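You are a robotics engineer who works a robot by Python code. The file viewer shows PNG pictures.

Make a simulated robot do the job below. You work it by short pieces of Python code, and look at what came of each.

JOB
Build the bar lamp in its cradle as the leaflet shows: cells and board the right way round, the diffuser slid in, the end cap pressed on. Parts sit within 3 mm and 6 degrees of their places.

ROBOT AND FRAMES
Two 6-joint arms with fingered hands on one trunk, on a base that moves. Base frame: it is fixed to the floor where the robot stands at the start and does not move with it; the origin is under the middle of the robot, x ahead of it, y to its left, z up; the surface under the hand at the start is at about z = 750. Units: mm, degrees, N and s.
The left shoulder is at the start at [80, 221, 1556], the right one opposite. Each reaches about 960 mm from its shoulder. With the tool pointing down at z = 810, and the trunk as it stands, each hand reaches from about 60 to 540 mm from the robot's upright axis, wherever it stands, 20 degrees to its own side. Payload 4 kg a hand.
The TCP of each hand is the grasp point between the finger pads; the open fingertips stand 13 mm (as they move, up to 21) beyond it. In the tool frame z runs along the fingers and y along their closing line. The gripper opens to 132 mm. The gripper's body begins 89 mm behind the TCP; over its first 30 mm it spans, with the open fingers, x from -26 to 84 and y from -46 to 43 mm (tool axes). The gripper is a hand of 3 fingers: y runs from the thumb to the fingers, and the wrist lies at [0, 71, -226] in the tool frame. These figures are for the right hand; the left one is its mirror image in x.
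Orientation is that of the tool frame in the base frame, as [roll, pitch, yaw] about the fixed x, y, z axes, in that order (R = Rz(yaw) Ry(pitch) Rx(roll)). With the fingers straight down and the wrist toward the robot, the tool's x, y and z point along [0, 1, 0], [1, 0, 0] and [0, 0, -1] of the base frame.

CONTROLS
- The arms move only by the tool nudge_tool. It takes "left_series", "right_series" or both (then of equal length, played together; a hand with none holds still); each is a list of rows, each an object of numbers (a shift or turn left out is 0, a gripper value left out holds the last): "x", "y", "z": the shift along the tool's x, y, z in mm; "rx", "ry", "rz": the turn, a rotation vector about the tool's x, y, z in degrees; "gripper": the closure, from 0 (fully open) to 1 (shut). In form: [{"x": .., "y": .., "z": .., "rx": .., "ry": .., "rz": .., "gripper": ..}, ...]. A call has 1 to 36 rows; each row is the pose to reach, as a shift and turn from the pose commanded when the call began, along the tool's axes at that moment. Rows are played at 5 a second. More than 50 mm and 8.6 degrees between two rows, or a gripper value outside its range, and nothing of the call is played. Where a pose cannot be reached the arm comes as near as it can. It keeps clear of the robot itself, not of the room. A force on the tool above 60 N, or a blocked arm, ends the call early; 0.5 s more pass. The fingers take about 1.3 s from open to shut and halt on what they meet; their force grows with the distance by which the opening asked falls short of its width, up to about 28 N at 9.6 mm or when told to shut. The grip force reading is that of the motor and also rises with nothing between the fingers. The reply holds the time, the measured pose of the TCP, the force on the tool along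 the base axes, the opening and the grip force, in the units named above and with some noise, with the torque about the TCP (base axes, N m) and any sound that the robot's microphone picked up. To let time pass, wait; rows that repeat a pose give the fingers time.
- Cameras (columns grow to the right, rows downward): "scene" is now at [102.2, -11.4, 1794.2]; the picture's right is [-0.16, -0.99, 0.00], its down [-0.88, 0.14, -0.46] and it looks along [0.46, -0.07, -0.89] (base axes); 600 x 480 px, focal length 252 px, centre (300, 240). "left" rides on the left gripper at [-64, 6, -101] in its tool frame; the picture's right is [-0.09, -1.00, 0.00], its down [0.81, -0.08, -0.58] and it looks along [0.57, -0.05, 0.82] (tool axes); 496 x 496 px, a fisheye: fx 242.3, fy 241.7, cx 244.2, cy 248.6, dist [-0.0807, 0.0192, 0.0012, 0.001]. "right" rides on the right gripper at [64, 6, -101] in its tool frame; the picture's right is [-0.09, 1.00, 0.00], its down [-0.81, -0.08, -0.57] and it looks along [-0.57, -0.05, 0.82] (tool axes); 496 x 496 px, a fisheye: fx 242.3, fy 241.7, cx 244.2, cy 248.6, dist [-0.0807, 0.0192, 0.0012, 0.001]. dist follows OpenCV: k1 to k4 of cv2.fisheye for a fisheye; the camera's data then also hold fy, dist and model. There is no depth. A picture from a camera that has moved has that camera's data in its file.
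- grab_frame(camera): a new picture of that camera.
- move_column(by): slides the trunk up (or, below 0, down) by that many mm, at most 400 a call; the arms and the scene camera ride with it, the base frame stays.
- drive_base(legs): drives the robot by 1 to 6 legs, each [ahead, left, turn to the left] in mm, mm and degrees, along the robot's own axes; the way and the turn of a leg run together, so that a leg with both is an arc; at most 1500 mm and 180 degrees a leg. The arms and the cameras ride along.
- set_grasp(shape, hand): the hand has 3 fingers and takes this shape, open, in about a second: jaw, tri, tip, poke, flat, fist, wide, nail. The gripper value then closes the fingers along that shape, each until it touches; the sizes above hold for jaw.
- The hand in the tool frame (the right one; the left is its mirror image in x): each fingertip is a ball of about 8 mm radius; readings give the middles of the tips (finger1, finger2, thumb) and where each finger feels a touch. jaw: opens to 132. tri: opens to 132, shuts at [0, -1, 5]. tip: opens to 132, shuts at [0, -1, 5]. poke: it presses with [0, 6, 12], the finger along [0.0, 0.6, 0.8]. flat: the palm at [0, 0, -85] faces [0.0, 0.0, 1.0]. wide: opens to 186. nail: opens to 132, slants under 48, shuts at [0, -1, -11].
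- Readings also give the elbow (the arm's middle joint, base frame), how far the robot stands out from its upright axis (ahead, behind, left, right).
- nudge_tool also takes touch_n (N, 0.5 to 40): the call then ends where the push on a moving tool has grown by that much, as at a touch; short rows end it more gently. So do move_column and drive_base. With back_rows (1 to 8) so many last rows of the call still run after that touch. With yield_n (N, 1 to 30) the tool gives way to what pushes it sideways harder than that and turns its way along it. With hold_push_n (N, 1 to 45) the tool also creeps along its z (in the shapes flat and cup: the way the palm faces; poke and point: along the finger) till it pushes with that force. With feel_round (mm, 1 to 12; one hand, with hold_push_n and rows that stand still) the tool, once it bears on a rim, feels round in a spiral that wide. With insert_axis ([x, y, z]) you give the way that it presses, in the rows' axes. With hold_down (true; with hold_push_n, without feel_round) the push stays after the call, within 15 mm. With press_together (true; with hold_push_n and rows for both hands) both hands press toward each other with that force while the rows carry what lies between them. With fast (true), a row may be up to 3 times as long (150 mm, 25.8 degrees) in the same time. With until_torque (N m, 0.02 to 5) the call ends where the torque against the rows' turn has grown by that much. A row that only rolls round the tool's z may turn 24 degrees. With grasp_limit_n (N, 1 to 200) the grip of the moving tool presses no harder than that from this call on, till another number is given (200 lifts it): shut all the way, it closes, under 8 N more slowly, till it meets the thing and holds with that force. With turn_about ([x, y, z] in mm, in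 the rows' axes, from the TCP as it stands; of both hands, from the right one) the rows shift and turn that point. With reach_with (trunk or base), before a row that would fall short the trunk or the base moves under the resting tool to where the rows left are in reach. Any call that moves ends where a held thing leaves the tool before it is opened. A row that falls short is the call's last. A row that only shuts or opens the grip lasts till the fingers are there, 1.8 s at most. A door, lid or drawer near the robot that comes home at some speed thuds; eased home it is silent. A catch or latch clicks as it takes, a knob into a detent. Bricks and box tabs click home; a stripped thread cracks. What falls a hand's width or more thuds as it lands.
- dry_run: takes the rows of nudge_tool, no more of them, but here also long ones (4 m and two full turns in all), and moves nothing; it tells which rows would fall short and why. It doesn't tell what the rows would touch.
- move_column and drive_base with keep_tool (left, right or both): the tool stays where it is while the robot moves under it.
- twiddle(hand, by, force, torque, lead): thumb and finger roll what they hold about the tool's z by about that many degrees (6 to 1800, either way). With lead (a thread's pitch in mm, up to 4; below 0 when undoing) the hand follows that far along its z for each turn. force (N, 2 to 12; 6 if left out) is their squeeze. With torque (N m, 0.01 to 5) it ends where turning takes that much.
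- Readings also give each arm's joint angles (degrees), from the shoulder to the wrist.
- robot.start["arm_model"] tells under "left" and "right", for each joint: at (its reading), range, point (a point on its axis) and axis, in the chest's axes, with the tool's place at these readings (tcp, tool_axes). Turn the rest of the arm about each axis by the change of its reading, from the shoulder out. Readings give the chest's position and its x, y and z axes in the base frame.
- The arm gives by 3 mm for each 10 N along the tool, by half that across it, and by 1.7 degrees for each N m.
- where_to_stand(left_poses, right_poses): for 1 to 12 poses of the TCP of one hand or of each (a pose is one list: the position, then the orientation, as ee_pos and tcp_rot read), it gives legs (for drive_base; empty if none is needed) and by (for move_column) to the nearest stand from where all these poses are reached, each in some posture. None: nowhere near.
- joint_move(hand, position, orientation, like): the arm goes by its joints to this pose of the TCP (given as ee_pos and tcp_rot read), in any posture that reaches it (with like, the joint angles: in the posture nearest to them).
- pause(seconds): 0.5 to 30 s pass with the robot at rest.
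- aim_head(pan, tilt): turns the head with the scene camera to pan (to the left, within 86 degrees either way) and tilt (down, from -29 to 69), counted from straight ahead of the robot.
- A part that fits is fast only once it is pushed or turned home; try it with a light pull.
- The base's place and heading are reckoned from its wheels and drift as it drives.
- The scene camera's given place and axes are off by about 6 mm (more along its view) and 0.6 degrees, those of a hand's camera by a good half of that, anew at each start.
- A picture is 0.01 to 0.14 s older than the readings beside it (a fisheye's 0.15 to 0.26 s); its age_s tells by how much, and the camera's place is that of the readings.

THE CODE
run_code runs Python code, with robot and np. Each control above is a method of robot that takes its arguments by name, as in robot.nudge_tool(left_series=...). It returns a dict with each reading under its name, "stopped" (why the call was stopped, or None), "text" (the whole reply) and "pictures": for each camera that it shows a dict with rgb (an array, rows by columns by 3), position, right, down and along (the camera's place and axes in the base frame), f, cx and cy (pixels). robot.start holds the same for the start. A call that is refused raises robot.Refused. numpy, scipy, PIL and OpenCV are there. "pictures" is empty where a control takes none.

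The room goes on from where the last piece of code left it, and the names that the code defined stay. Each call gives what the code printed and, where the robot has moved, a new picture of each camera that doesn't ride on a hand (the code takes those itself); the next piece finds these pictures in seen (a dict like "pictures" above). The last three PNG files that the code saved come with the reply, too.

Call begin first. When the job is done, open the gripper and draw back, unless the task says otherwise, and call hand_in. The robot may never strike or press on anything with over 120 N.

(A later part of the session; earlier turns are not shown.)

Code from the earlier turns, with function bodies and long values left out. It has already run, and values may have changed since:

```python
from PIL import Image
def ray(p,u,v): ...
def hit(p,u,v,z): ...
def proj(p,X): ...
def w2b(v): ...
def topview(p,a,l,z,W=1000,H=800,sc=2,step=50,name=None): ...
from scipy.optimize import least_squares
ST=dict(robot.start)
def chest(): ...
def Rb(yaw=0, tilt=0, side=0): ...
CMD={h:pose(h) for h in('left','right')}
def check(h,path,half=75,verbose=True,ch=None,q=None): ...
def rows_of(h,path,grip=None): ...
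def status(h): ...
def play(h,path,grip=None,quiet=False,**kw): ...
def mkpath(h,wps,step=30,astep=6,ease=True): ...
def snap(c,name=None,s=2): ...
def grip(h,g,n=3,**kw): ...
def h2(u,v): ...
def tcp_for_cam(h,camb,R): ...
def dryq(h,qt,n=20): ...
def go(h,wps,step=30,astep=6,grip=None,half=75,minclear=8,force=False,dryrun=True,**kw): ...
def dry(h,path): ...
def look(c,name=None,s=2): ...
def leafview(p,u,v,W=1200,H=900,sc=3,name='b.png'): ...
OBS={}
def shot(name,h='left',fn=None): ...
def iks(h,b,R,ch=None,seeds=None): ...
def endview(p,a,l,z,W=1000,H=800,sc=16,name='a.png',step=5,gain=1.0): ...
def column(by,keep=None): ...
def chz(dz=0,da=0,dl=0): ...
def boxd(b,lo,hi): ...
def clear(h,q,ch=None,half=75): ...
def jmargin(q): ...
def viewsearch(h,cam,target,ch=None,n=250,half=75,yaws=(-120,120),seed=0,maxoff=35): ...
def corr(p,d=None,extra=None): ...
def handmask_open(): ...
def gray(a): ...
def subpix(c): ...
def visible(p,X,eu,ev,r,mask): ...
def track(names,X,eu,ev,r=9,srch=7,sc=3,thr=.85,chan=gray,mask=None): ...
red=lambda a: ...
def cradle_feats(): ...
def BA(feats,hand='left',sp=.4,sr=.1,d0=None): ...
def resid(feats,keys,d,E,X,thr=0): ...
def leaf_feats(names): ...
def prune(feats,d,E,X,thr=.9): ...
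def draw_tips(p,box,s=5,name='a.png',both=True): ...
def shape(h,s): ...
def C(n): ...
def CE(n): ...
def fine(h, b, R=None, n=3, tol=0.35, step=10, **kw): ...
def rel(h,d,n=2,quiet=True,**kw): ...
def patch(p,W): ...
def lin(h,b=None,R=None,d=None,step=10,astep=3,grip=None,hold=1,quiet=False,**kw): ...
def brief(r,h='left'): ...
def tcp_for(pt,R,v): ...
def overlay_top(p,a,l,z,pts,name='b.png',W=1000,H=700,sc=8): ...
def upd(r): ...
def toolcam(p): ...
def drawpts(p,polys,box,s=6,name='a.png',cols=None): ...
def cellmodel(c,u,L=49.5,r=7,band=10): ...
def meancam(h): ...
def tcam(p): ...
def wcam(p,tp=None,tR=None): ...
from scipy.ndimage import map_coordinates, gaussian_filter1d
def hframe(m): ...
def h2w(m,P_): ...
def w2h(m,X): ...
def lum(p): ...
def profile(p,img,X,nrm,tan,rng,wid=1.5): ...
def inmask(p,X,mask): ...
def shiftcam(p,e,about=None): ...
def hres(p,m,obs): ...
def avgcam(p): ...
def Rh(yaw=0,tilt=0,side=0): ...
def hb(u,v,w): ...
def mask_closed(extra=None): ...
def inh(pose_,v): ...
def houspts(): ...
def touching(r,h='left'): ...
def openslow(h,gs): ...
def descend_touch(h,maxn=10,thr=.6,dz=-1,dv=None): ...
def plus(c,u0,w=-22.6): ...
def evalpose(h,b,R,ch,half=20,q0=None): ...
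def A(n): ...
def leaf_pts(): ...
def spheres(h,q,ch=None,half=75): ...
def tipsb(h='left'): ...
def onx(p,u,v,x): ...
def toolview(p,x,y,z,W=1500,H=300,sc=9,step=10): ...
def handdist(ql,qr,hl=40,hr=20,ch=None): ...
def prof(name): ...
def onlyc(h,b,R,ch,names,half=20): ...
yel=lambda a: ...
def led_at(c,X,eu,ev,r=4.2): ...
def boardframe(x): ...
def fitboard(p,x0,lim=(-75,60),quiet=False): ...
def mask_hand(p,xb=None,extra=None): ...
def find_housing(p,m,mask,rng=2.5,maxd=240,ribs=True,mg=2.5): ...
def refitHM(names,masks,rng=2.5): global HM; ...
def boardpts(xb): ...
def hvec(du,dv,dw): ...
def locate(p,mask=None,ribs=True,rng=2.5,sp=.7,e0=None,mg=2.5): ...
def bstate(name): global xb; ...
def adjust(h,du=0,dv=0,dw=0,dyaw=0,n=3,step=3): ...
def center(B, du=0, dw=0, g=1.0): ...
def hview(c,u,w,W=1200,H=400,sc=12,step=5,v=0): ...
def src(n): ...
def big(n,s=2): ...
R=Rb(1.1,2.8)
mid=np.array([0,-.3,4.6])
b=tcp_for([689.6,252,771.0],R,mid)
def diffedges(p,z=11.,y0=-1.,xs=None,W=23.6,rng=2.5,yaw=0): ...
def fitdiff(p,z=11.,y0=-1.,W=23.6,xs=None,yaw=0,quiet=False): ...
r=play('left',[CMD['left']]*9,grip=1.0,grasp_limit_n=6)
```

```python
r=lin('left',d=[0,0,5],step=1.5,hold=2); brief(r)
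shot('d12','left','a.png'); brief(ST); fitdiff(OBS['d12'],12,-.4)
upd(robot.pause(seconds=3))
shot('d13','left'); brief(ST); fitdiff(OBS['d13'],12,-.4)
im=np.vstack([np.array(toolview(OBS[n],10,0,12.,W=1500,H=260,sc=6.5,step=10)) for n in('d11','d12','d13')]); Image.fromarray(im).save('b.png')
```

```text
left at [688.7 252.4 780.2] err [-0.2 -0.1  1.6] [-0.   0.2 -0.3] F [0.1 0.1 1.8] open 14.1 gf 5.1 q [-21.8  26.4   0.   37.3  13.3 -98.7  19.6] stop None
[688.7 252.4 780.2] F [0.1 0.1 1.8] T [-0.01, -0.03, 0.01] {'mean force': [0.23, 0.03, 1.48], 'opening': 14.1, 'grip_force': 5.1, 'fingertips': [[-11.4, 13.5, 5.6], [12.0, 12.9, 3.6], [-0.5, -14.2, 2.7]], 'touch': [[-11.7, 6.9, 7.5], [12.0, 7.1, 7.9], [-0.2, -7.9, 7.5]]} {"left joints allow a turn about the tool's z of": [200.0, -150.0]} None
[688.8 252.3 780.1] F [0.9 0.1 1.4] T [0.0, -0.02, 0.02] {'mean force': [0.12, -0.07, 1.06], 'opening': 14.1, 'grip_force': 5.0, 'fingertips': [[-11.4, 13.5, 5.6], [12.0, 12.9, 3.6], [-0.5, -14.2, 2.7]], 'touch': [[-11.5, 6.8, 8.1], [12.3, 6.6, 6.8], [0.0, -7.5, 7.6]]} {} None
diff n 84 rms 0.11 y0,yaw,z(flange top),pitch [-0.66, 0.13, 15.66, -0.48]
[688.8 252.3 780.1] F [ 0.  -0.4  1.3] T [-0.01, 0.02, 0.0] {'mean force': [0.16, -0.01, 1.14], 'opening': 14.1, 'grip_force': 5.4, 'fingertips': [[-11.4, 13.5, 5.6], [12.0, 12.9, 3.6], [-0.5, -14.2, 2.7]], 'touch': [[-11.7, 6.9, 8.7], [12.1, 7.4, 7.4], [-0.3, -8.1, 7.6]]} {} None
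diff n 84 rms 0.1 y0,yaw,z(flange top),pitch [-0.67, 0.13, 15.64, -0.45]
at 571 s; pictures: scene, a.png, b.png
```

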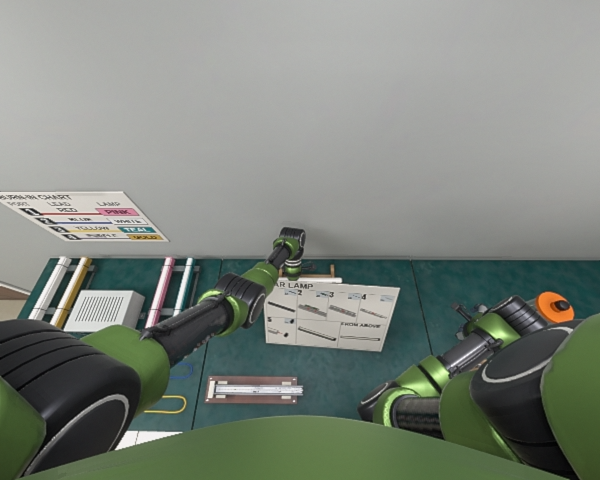

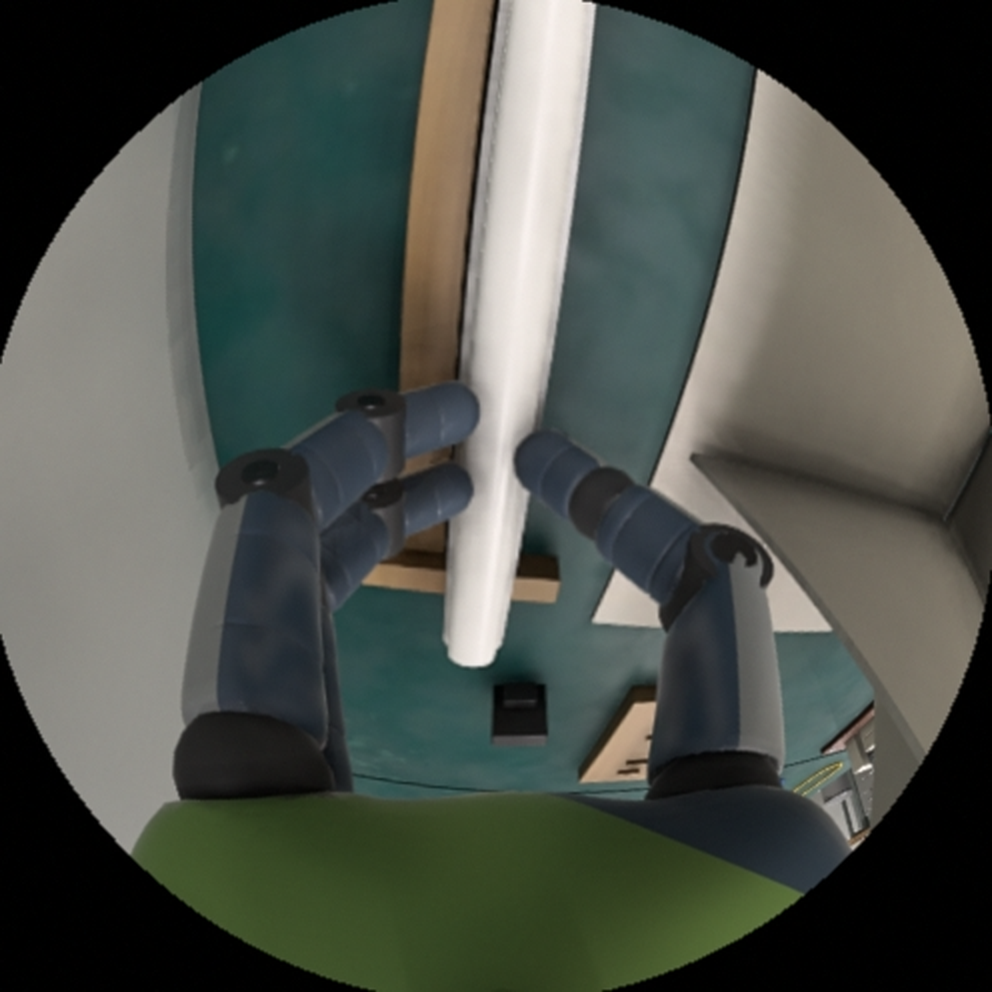

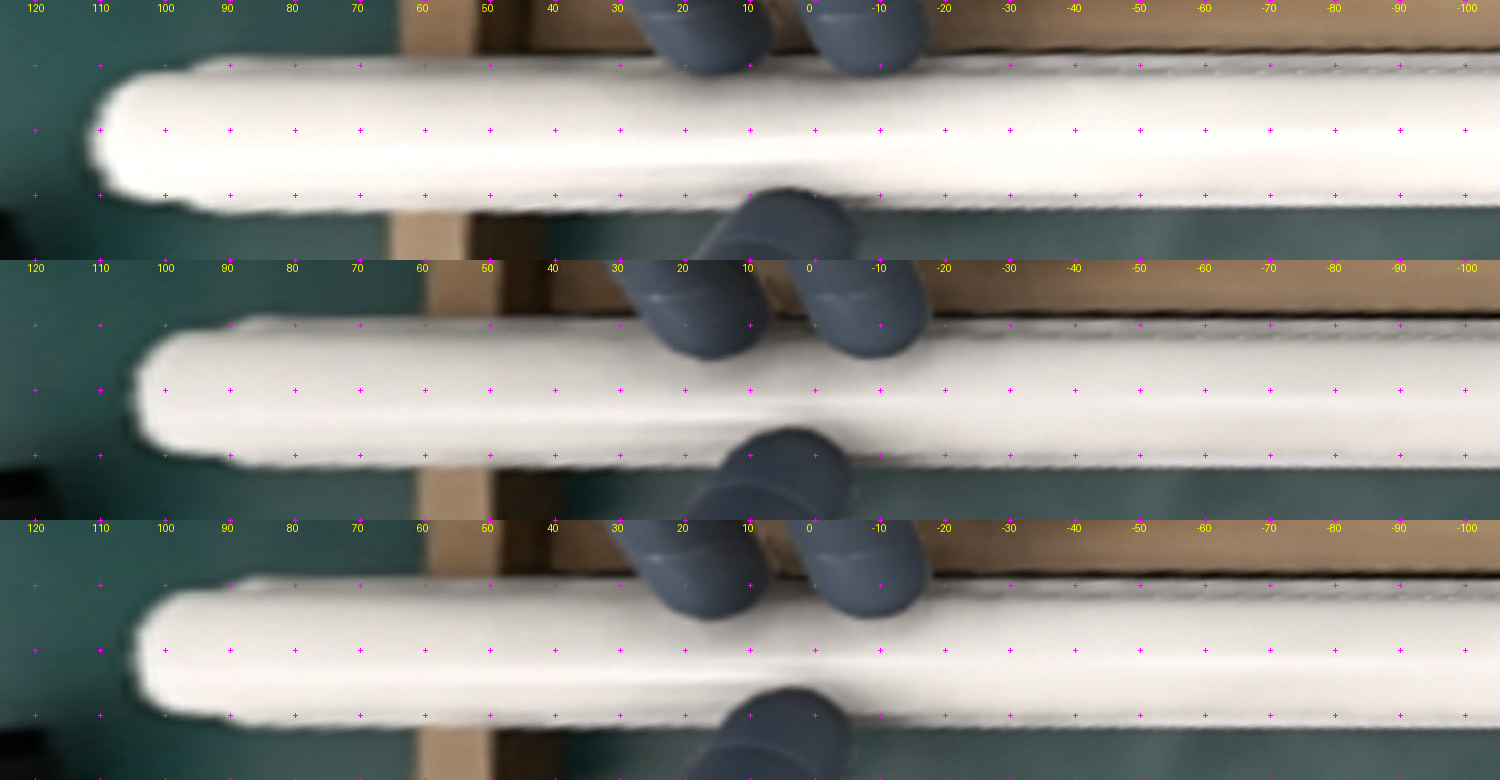

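```python
openslow('left',[.87,.84,.81,.79,.79]); 
lin('left',d=[0,0,6],step=3,quiet=True)
R=Rb(1.1,2.6)
go('left',[([690,207,785],R)],step=12,half=16,minclear=5)
shot('d14','left'); x=fitdiff(OBS['d14'],21,-1); print(tipsb(), w2b(chest()[0]))
topview(A('d14'),690,210,764.7,W=1500,H=400,sc=5,step=10,name='b.png')
for a in (690,684,678):
    print(a,evalpose('left',[a,207,774],Rb(1.1,2.6),chz(),half=16),'\n',evalpose('left',[a,226,769],Rb(1.1,2.2),chz(),half=16))
```

```text
[688.6 252.7 780. ] F [ 0.5  0.9 -0.6] T [-0.01, 0.01, 0.03] {'mean force': [0.0, -0.21, 0.54], 'opening': 26.8, 'grip_force': 0.1, 'fingertips': [[-12.3, 22.4, 6.1], [12.6, 22.2, 4.4], [-0.1, -23.3, 4.4]]} {"left joints allow a turn about the tool's z of": [200.0, -150.0]} None
left ikerr 0.0 dq 4 q [-26.4  34.3   0.   23.8  16.  -92.4  22.5] {'wall': (10, 'wrist'), 'leaf': (14, 'fing'), 'table': (102, 'palm'), 'obj': (31, 'tip/lbase')}
left at [689.2 207.2 786. ] err [-0.8  0.2  1. ] [-0.   0.5 -0.3] F [-0.4  0.1  0.7] open 26.8 gf 0.0 q [-26.5  32.3   0.   28.2  16.  -95.   23. ] stop None
diff n 84 rms 0.1 y0,yaw,z(flange top),pitch [-1.18, 0.07, 22.57, -0.07]
[[711.6 195.2 780.7]
 [711.  220.1 782.4]
 [665.8 206.8 780.7]] [ 216.1  207.5 1514.1]
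690 None 
 None
684 (array([-26.7,  37.9,   0. ,  14.1,  16.1, -86.5,  21.1]), 2, {'wall': (16, 'wrist'), 'leaf': (41, 'fore'), 'table': (91, 'palm'), 'obj': (21, 'tip/lbase')}) 
 (array([-24.7,  35.6,   0. ,  17.6,  15.1, -88.5,  19.8]), 6, {'wall': (14, 'wrist'), 'leaf': (26, 'fing'), 'table': (86, 'palm'), 'obj': (19, 'tip/lbase')})
678 (array([-27. ,  32.9,   0. ,  24. ,  16.3, -91.2,  22.7]), 12, {'wall': (22, 'wrist'), 'leaf': (26, 'fore'), 'table': (91, 'palm'), 'obj': (16, 'tip/lbase')}) 
 (array([-25. ,  31.7,   0. ,  25.1,  15.3, -91.9,  21. ]), 13, {'wall': (20, 'wrist'), 'leaf': (21, 'fore'), 'table': (86, 'palm'), 'obj': (14, 'tip/lbase')})
at 576 s; pictures: scene, b.png
```

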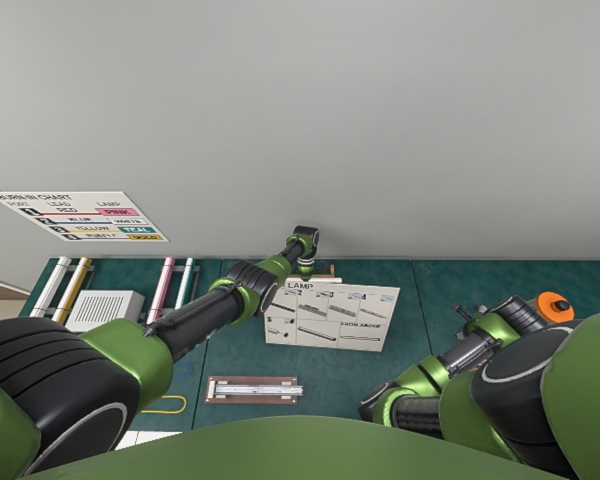

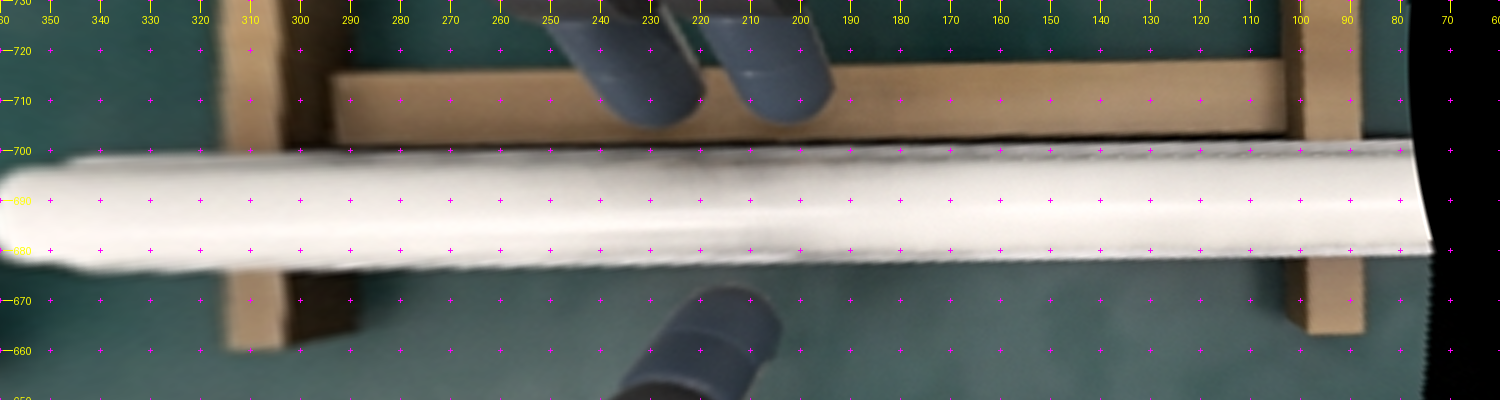

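```python
column(-6)
R=Rb(1.1,2.4)
r=lin('left',[689.3,207,774.3],R,step=2,touch_n=3); print(tipsb())
if not r['stopped']:
    check('left',mkpath('left',[([673.3,207,774.3],R)],step=3),half=15)
    r=lin('left',[673.3,207,774.3],R,step=2,touch_n=3); print(tipsb())
    shot('d15','left','a.png'); x=fitdiff(OBS['d15'],11,4.5)
    topview(A('d15'),690,210,764.7,W=1500,H=400,sc=5,step=10,name='b.png')
```

```text
chest z 1508.0 None
left at [690.5 207.4 780.3] err [0. 0. 0.] [0. 0. 0.] F [-0.6  0.6 -0.3] open 26.8 gf 0.1 q [-26.5  32.7   0.   27.3  16.  -94.5  22.8] stop None
right at [ 498.3 -294.3  957.6] err [0. 0. 0.] [0. 0. 0.] F [-0.3  0.1 -0.1] open 38.9 gf 0.1 q [  57.3  -14.4    0.   119.2   -1.4 -111.5  -12. ] stop None
left at [688.  207.1 773.6] err [-1.3  0.1 -0.7] [ 0.1 -0.1  0.2] F [0.6 0.2 0.2] open 26.8 gf 0.1 q [-26.6  33.7   0.   24.   16.1 -91.9  22.7] stop None
[[710.9 195.3 768.5]
 [710.1 220.2 770.2]
 [664.9 206.4 768.2]]
left ikerr 0.0 dq 7 q [-27.2  29.6   0.   31.5  16.5 -95.2  24. ] {'wall': (10, 'wrist'), 'leaf': (14, 'fore'), 'table': (91, 'palm'), 'obj': (13, 'tip/lbase')}
left at [672.4 206.1 774. ] err [-0.9 -0.9 -0.3] [ 0.  -0.1  0.2] F [0.9 0.2 0.2] open 26.9 gf 0.2 q [-27.4  27.6   0.   35.1  16.7 -96.4  24.8] stop None
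[[695.3 194.4 768.9]
 [694.5 219.2 770.6]
 [649.4 205.5 768.6]]
diff n 84 rms 0.09 y0,yaw,z(flange top),pitch [3.23, -0.54, 10.29, -0.47]
at 581 s; pictures: scene, a.png, b.png
```

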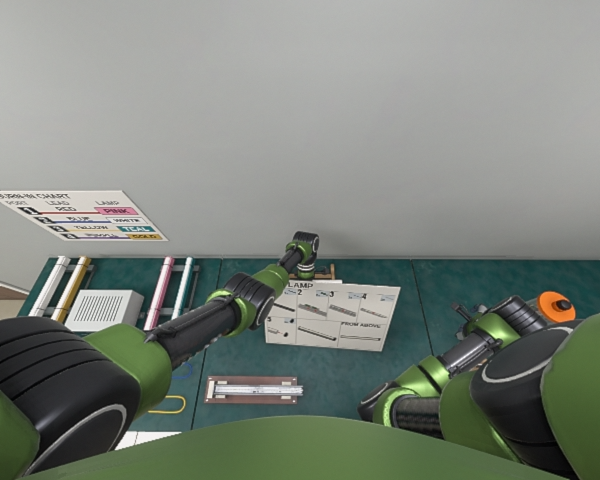

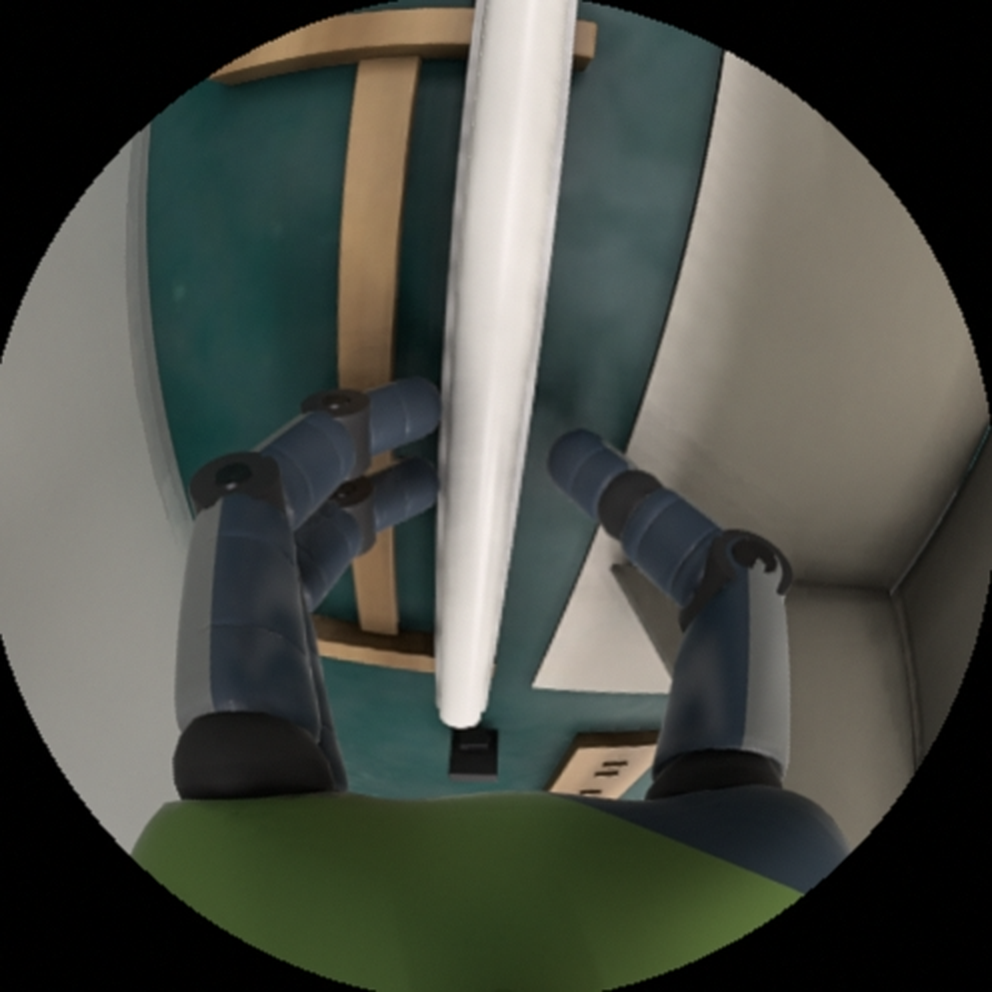

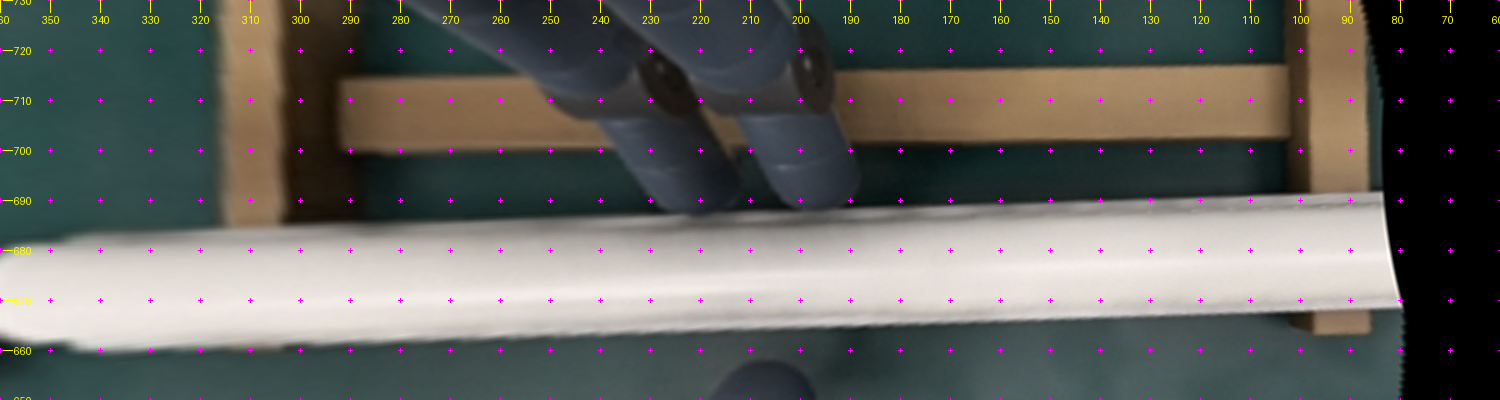

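```python
R=Rb(1.6,2.3)
lin('left',d=[3.2,0,0],R=R,step=1.5,quiet=True)
lin('left',d=[-0.55,18,0],step=5,quiet=True)
shot('d16','left'); x=fitdiff(OBS['d16'],10.5,0); print(tipsb())
print(clear('left',np.array(ST['left_joint angles']),None,15))
```

```text
diff n 84 rms 0.09 y0,yaw,z(flange top),pitch [-0.1, -0.03, 9.88, -0.37]
[[697.8 213.1 768.8]
 [696.7 238.  770.5]
 [651.7 223.8 768.7]]
{'wall': (28, 'wrist'), 'leaf': (7, 'fore'), 'table': (92, 'palm'), 'obj': (12, 'tip/lbase')}
at 585 s; pictures: scene
```

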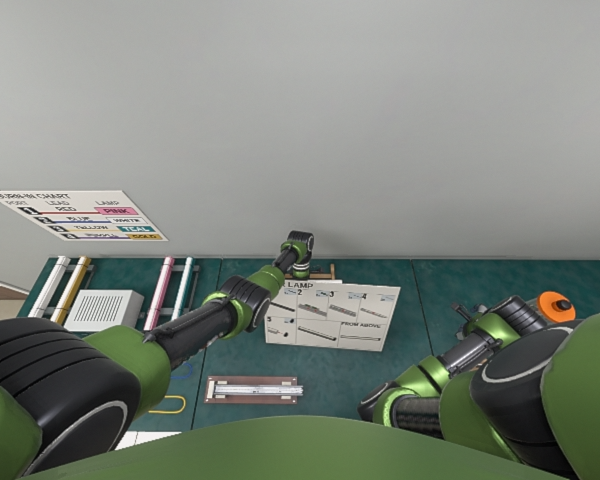

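```python
check('left',mkpath('left',[(w2b(CMD['left'][0])+[0,0,-4.7],None)],step=2),half=15)
r=lin('left',d=[0,0,-3],step=1,touch_n=2,hold=2); brief(r)
shot('d17','left'); x=fitdiff(OBS['d17'],7,0)
dz=-(x[2]-5.0); print(dz)
r=lin('left',d=[0,0,max(dz,-2.3)],step=.8,touch_n=2,hold=2); brief(r)
shot('d18','left','a.png'); x=fitdiff(OBS['d18'],5,0); brief(ST)
```

```text
left ikerr 0.0 dq 3 q [-25.1  29.    0.   31.5  15.7 -95.2  22.5] {'wall': (22, 'wrist'), 'leaf': (11, 'fore'), 'table': (87, 'palm'), 'obj': (13, 'tip/lbase')}
left at [674.9 226.2 771. ] err [-1.1  1.2 -0.3] [ 0.2 -0.2  0.2] F [ 0.1 -0.2 -0.4] open 26.9 gf 0.1 q [-25.3  26.8   0.   35.8  15.8 -96.8  23.4] stop None
[674.9 226.2 771. ] F [ 0.1 -0.2 -0.4] T [-0.03, -0.01, 0.01] {'mean force': [-0.3, -0.53, -0.17], 'opening': 26.9, 'grip_force': 0.1, 'fingertips': [[-12.3, 22.4, 6.1], [12.6, 22.2, 4.4], [-0.1, -23.3, 4.4]]} {"left joints allow a turn about the tool's z of": [200.0, -140.0]} None
diff n 84 rms 0.09 y0,yaw,z(flange top),pitch [-0.42, -0.03, 6.51, -0.38]
-1.5109631383333495
left at [673.5 224.9 768.7] err [-2.5 -0.1 -1.1] [ 0.2 -0.2  0.2] F [-1.2  0.2 -0.3] open 26.9 gf 0.1 q [-25.3  27.1   0.   35.   15.8 -96.4  23.3] stop None
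[673.5 224.9 768.7] F [-1.2  0.2 -0.3] T [-0.03, 0.02, -0.03] {'mean force': [-0.29, 0.35, -0.12], 'opening': 26.9, 'grip_force': 0.1, 'fingertips': [[-12.3, 22.4, 6.1], [12.6, 22.2, 4.4], [-0.1, -23.3, 4.4]]} {"left joints allow a turn about the tool's z of": [200.0, -140.0]} None
diff n 84 rms 0.09 y0,yaw,z(flange top),pitch [-0.4, -0.03, 5.23, -0.36]
[673.6 225.  768.7] F [ 0.9  0.9 -0.4] T [-0.04, -0.01, -0.01] {'mean force': [0.21, 0.09, 0.25], 'opening': 26.9, 'grip_force': 0.1, 'fingertips': [[-12.3, 22.4, 6.1], [12.6, 22.2, 4.4], [-0.1, -23.3, 4.4]]} {} None
at 589 s; pictures: scene, a.png
```

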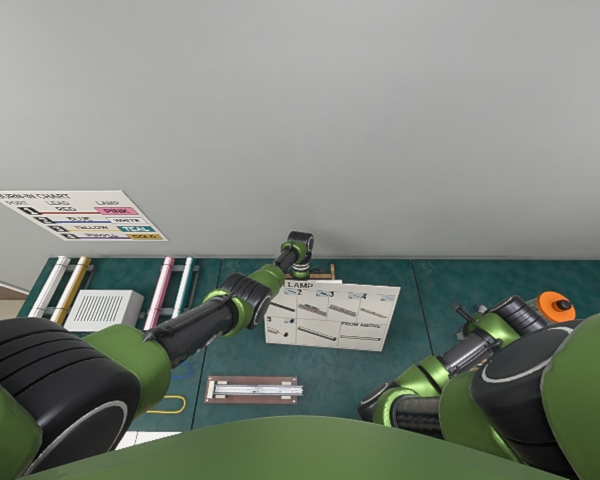

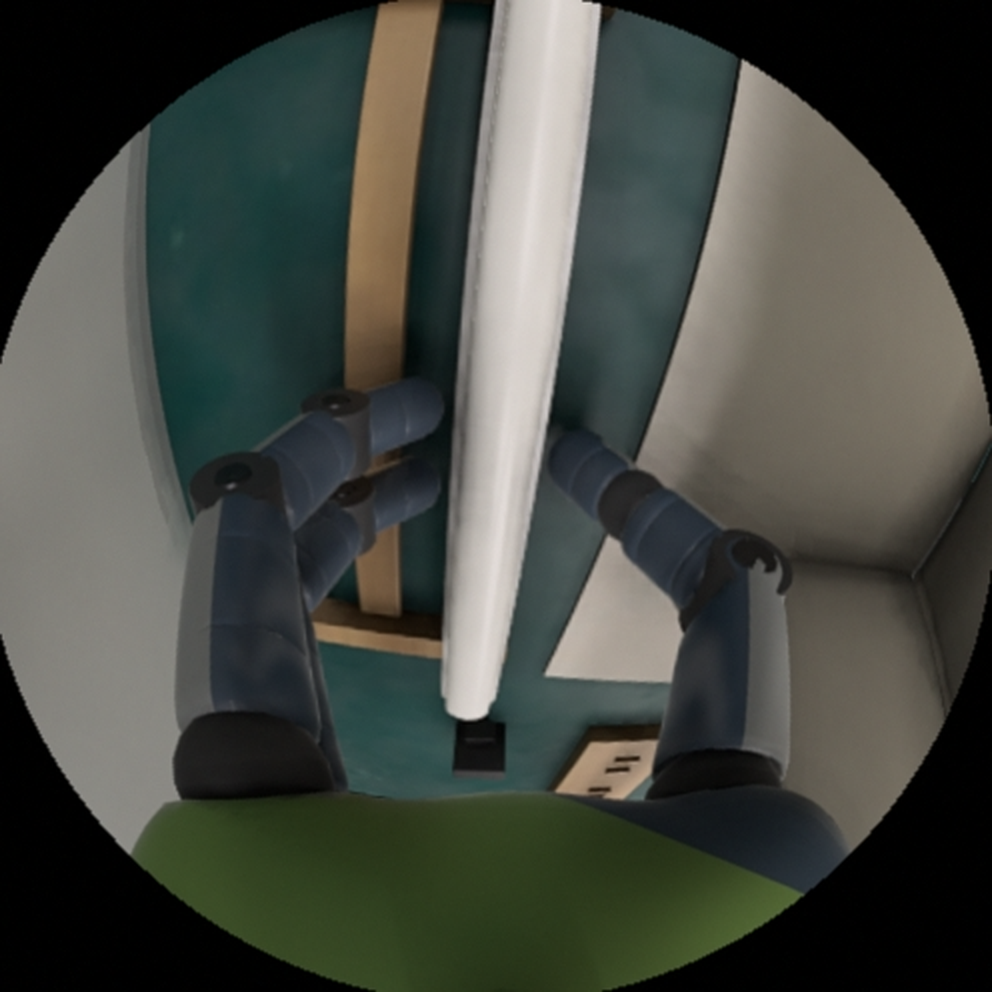

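```python
r=play('left',[CMD['left']]*8,grip=1.0,grasp_limit_n=4); brief(r)
shot('d19','left','a.png'); brief(ST); fitdiff(OBS['d19'],5,-.4)
im=np.vstack([np.array(toolview(OBS[n],25,0,5.,W=1500,H=260,sc=5.5,step=10)) for n in('d18','d19')]); Image.fromarray(im).save('b.png')
```

```text
left at [673.5 225.1 768.7] err [-2.5  0.1 -1.1] [ 0.2 -0.2  0.2] F [ 0.  -0.2  0.6] open 18.5 gf 4.0 q [-25.3  27.1   0.   35.   15.7 -96.4  23.3] stop None
[673.5 225.1 768.7] F [ 0.  -0.2  0.6] T [-0.02, 0.02, 0.01] {'mean force': [0.04, -0.04, 0.02], 'opening': 18.5, 'grip_force': 4.0, 'fingertips': [[-11.6, 16.9, 6.1], [11.8, 18.3, 4.9], [0.1, -19.6, 2.9]], 'touch': [[-10.5, 10.6, 4.9], [11.1, 11.6, 4.5], [0.6, -11.6, 3.5]]} {"left joints allow a turn about the tool's z of": [200.0, -140.0]} None
[673.5 225.1 768.7] F [ 0.1  0.3 -0.8] T [0.02, 0.03, 0.01] {'mean force': [-0.26, 0.11, 0.03], 'opening': 18.5, 'grip_force': 3.6, 'fingertips': [[-11.6, 16.9, 6.1], [11.8, 18.3, 4.9], [0.1, -19.6, 2.9]], 'touch': [[-11.0, 10.5, 4.8], [11.4, 11.1, 5.2], [0.1, -11.4, 3.7]]} {} None
diff n 84 rms 0.08 y0,yaw,z(flange top),pitch [-0.35, 0.56, 5.22, -0.28]
at 591 s; pictures: scene, a.png, b.png
```

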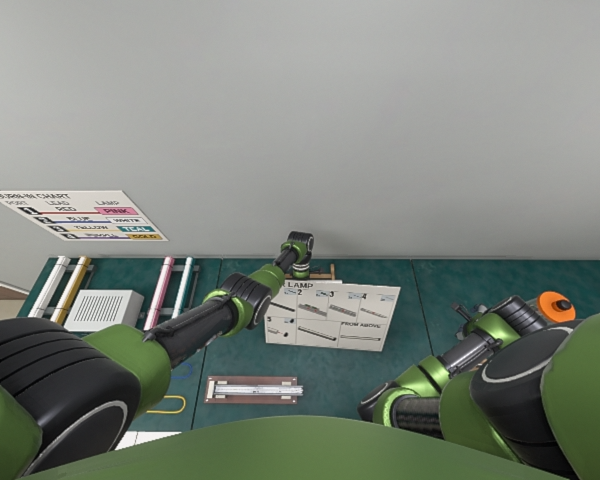

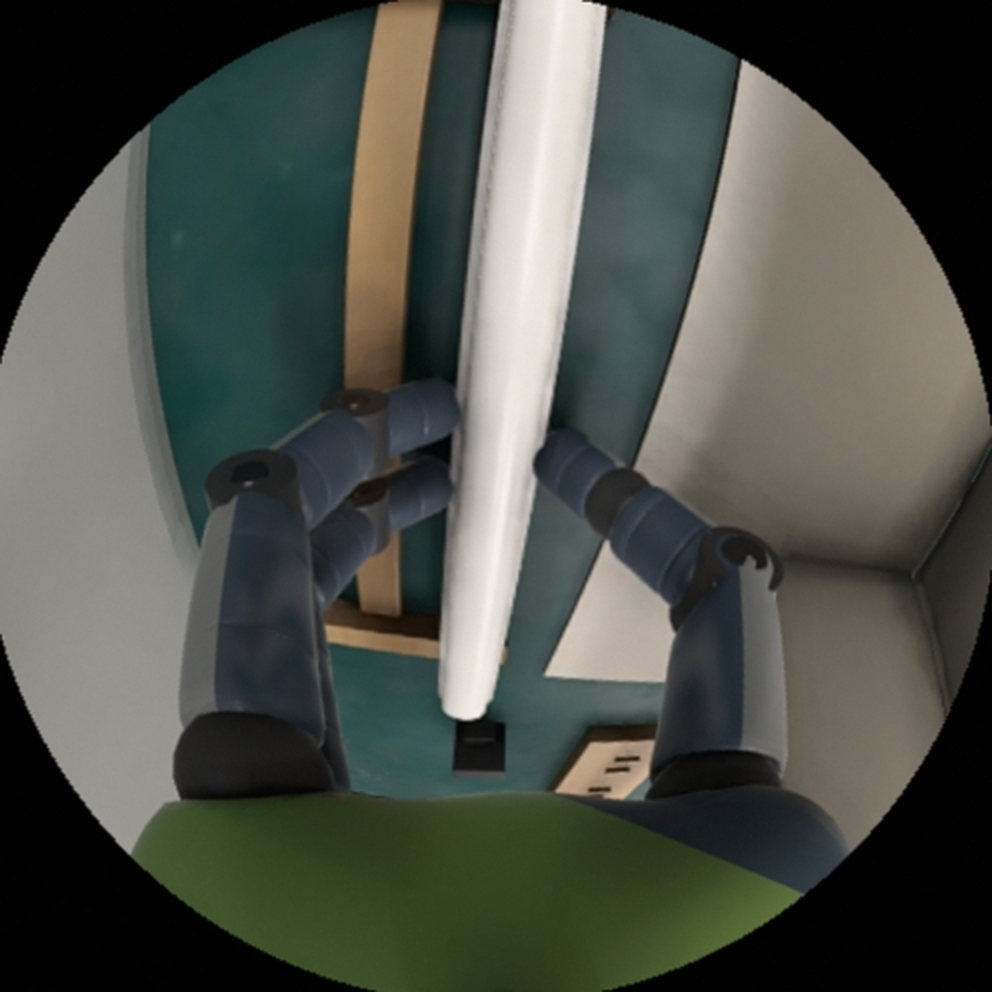

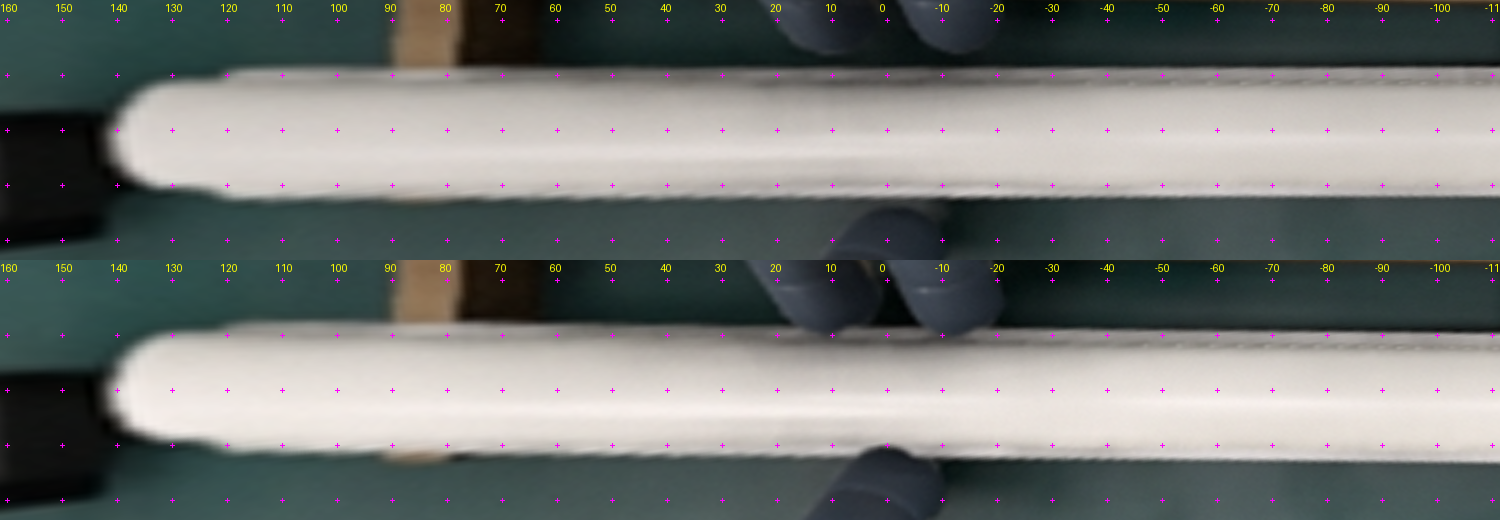

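```python
r=lin('left',d=[0,0,5],step=1.5,hold=2); brief(r)
shot('d20','left','a.png'); fitdiff(OBS['d20'],5,-.4,yaw=.5)
upd(robot.pause(seconds=3))
shot('d21','left'); brief(ST); fitdiff(OBS['d21'],5,-.4,yaw=.5)
im=np.vstack([np.array(toolview(OBS[n],25,0,5.,W=1500,H=220,sc=5.5,step=10)) for n in('d19','d20','d21')]); Image.fromarray(im).save('b.png')
```

```text
left at [674.1 225.2 773.7] err [-1.8  0.2 -1.1] [ 0.2 -0.2  0.2] F [-0.1  0.4 -1.3] open 18.5 gf 4.1 q [-25.4  26.1   0.   37.5  15.8 -97.8  23.8] stop None
[674.1 225.2 773.7] F [-0.1  0.4 -1.3] T [0.03, -0.0, -0.02] {'mean force': [0.19, -0.14, -0.01], 'opening': 18.5, 'grip_force': 4.1, 'fingertips': [[-11.6, 16.9, 6.1], [11.8, 18.3, 4.9], [0.1, -19.6, 2.9]], 'touch': [[-11.4, 10.6, 4.7], [11.4, 11.4, 4.6], [0.8, -12.0, 3.8]]} {"left joints allow a turn about the tool's z of": [200.0, -140.0]} None
diff n 84 rms 0.08 y0,yaw,z(flange top),pitch [-0.36, 0.61, 5.34, -1.18]
[674.1 225.2 773.7] F [ 0.  -1.2 -0.5] T [0.0, 0.01, -0.03] {'mean force': [0.37, -0.39, -0.21], 'opening': 18.5, 'grip_force': 4.5, 'fingertips': [[-11.6, 16.9, 6.1], [11.8, 18.3, 4.9], [0.1, -19.6, 2.9]], 'touch': [[-10.9, 11.7, 4.6], [12.4, 11.0, 4.3], [0.0, -12.4, 3.9]]} {} None
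diff n 84 rms 0.08 y0,yaw,z(flange top),pitch [-0.36, 0.61, 5.38, -1.16]
at 597 s; pictures: scene, a.png, b.png
```

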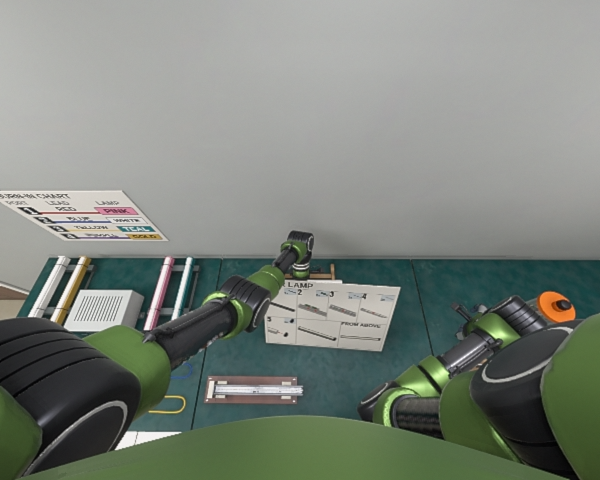

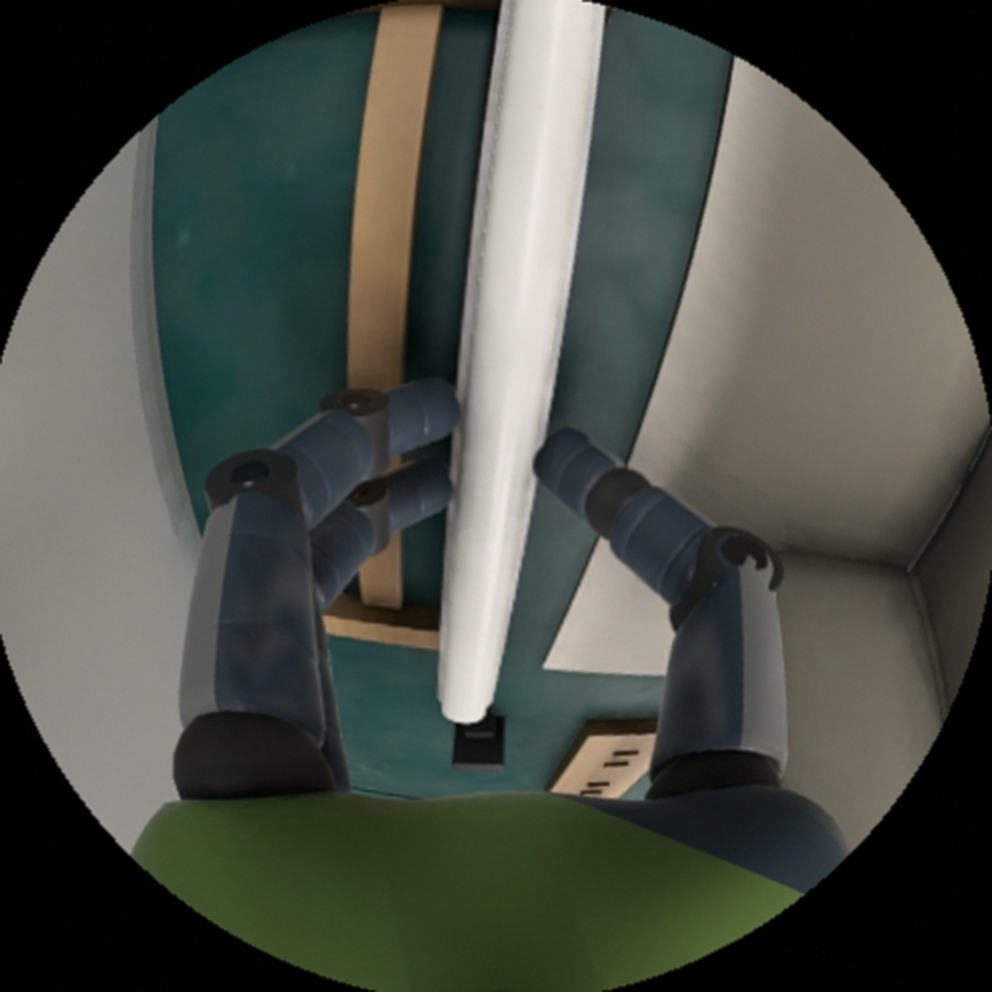

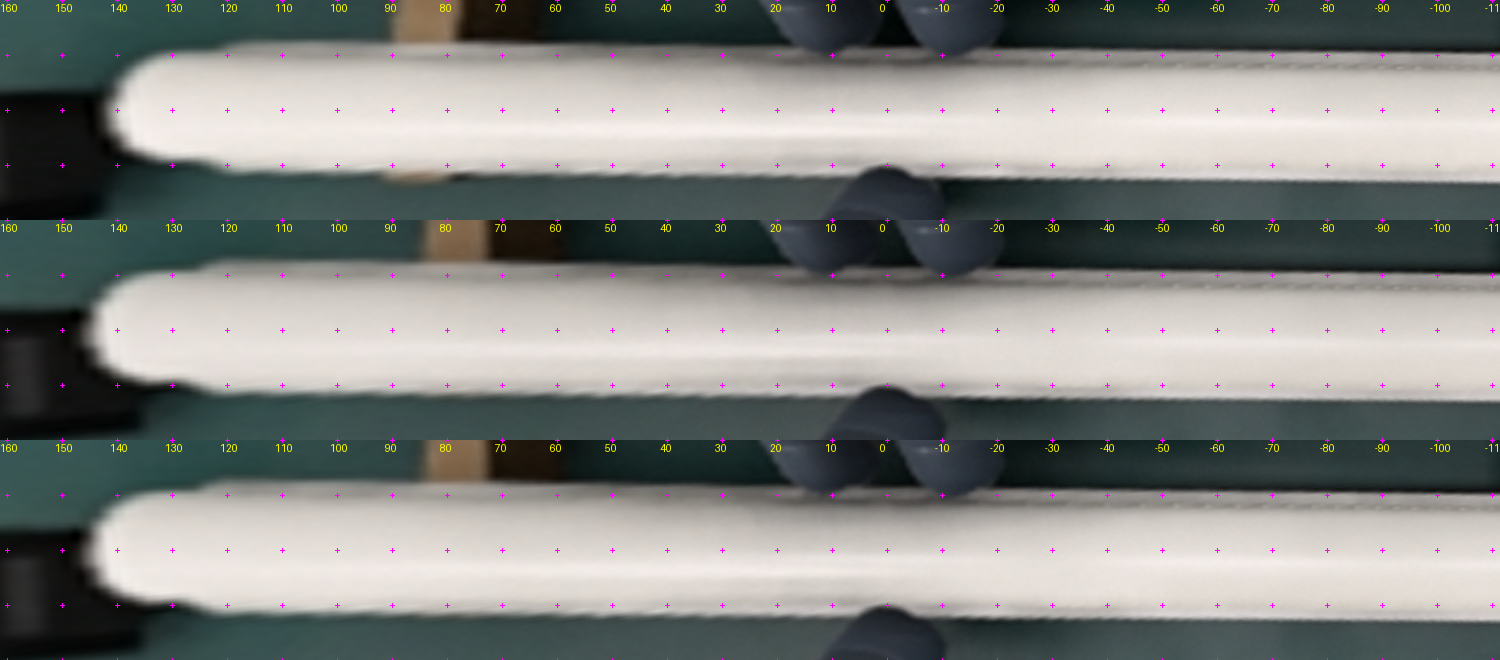

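```python
go('left',[([687,228,778],Rb(1.2,2.6))],step=4,half=14,minclear=4)
column(14)
go('left',[([689,290,793],Rb(1.0,3))],step=10,half=14,minclear=8)
shot('d22','left'); brief(ST); fitdiff(OBS['d22'],5,-.4,yaw=.5)
column(15)
go('left',[([689,400,812],Rb(0.5,5))],step=14,half=14,minclear=8)
shot('d23','left','a.png'); brief(ST); fitdiff(OBS['d23'],5,-.4,yaw=.5)
```

```text
left ikerr 0.0 dq 3 q [-24.4  29.6   0.   32.1  14.9 -96.4  21.9] {'wall': (13, 'wrist'), 'leaf': (12, 'fore'), 'table': (92, 'palm'), 'obj': (18, 'tip/lbase')}
left at [685.7 228.3 776.7] err [-1.3  0.3 -1.3] [ 0.  -0.3 -0. ] F [ 0.6 -0.7  0. ] open 18.5 gf 3.5 q [-24.7  27.5   0.   36.1  14.9 -97.7  22.7] stop None
chest z 1521.3 None
left at [686.7 229.8 789.7] err [0. 0. 0.] [0. 0. 0.] F [-0.1  0.3  0.4] open 18.0 gf 3.9 q [-24.6  27.7   0.   35.8  14.9 -97.5  22.6] stop None
right at [ 499.4 -292.8  972.6] err [0. 0. 0.] [0. 0. 0.] F [-0.2 -0.1 -0.1] open 38.9 gf 0.0 q [  57.3  -14.3    0.   119.2   -1.4 -111.6  -12. ] stop None
left ikerr 0.0 dq 3 q [ -17.6   23.1    0.    43.5   10.9 -102.2   16.7] {'wall': (12, 'wrist'), 'leaf': (12, 'fing'), 'table': (107, 'palm'), 'obj': (34, 'tip/lbase')}
left at [688.4 288.5 794. ] err [-0.6 -1.5  1. ] [-0.   0.1  0.2] F [0.1 0.2 1.2] open 18.2 gf 3.8 q [ -17.9   21.8    0.    46.3   11.3 -103.4   17.6] stop None
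[688.2 288.6 794. ] F [-0.  -0.3  0.7] T [-0.03, 0.0, 0.02] {'mean force': [0.01, -0.07, -0.07], 'opening': 18.2, 'grip_force': 4.4, 'fingertips': [[-11.6, 16.9, 6.1], [12.0, 16.9, 5.8], [0.2, -18.7, 5.5]], 'touch': [[-10.6, 11.7, 5.8], [12.5, 11.2, 4.8], [-0.5, -12.0, 5.4]]} {} None
diff n 84 rms 0.08 y0,yaw,z(flange top),pitch [-0.87, 0.45, 5.76, -2.5]
chest z 1536.9 None
left at [687.5 288.8 809.4] err [0. 0. 0.] [0. 0. 0.] F [-0.2  0.5 -0.4] open 17.9 gf 4.0 q [ -17.9   21.8    0.    46.1   11.3 -103.3   17.6] stop None
right at [ 499.1 -294.4  987.8] err [0. 0. 0.] [0. 0. 0.] F [-0.4  0.9  0. ] open 38.9 gf 0.0 q [  57.2  -14.3    0.   119.2   -1.4 -111.6  -11.9] stop None
left ikerr 0.0 dq 2 q [  -4.5   16.1    0.    55.2    2.6 -106.4    4.3] {'wall': (14, 'wrist'), 'leaf': (29, 'fing'), 'table': (126, 'palm'), 'obj': (35, 'tip/cap')}
left at [688.6 399.1 812.6] err [-0.4 -0.9  0.6] [ 0.2  0.2 -0.1] F [-0.4  0.1 -0.7] open 18.2 gf 3.9 q [  -4.8   15.5    0.    56.6    2.5 -107.2    4.6] stop None
[688.6 399.1 812.7] F [-0.4  0.2 -0.4] T [-0.01, 0.0, 0.01] {'mean force': [-0.1, 0.03, 0.01], 'opening': 18.2, 'grip_force': 3.6, 'fingertips': [[-11.6, 16.9, 6.1], [11.8, 17.7, 5.8], [-0.8, -18.8, 4.0]], 'touch': [[-11.0, 11.2, 4.6], [12.2, 11.8, 5.5], [-0.3, -12.7, 4.6]]} {} None
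diff n 84 rms 0.08 y0,yaw,z(flange top),pitch [-0.32, 1.31, 5.57, -0.28]
at 607 s; pictures: scene, a.png
```

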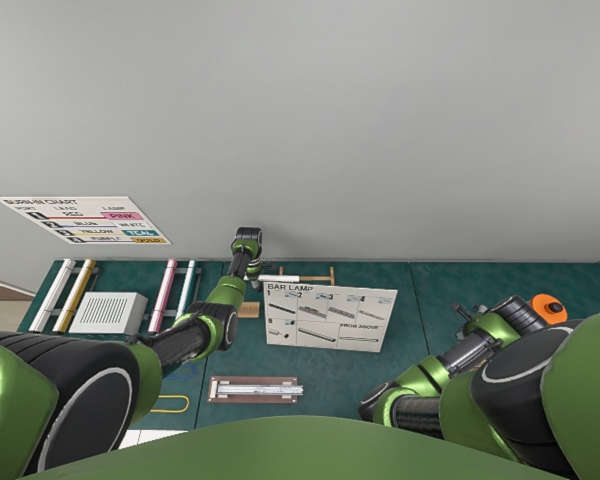

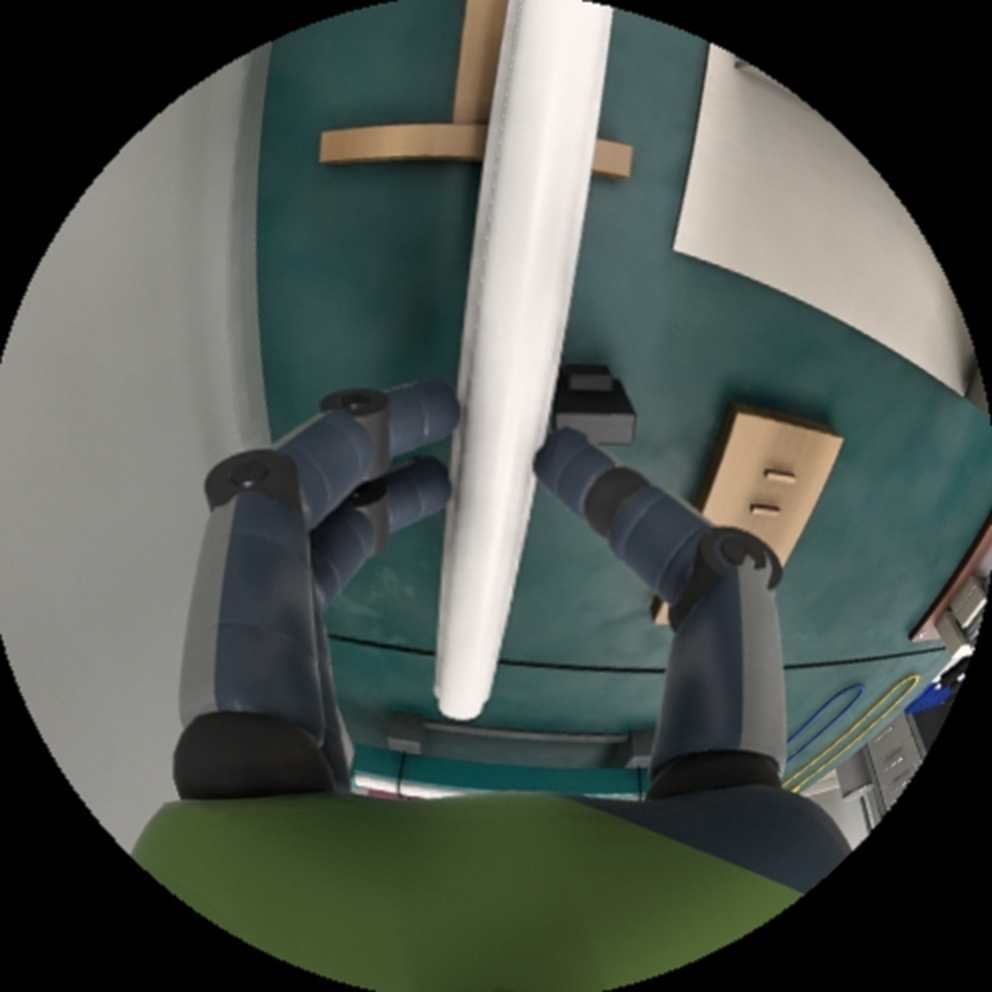

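```python
c0,c1=A('d0'),A('d23')
def tri2(ca,ua,cb,ub):
    pa,da=ca['position'],ray(ca,*ua); pb,db=cb['position'],ray(cb,*ub)
    t=np.linalg.lstsq(np.c_[da,-db],pb-pa,rcond=None)[0]; return w2b((pa+t[0]*da+pb+t[1]*db)/2),np.linalg.norm(pa+t[0]*da-pb-t[1]*db)
print('band low',tri2(c0,h2(425,588),c1,h2(405,755)),'band top',tri2(c0,h2(408,645),c1,h2(399,797)))
print('foot',w2b(hit(c0,*h2(455,538),750.4)),w2b(hit(c1,*h2(420,716),750.4)))
for i in range(3):
    r=rel('left',[0,3,1],n=3); shot('tmp'); fitdiff(OBS['tmp'],5,-.4,yaw=1); print(ST['left_opening'])
```

```text
band low (array([727.7, 677.6, 777.1]), np.float64(1.2768962121626515)) band top (array([728.5, 694.9, 808.7]), np.float64(0.8074821186437985))
foot [716.5 657.1 750.4] [720.6 657.1 750.4]
diff n 84 rms 0.07 y0,yaw,z(flange top),pitch [-0.32, 1.31, 5.55, -0.29]
18.2
diff n 84 rms 0.07 y0,yaw,z(flange top),pitch [-0.32, 1.31, 5.51, -0.32]
18.2
diff n 82 rms 0.08 y0,yaw,z(flange top),pitch [-0.4, 0.1, 5.57, -2.33]
18.4
at 611 s; pictures: scene
```

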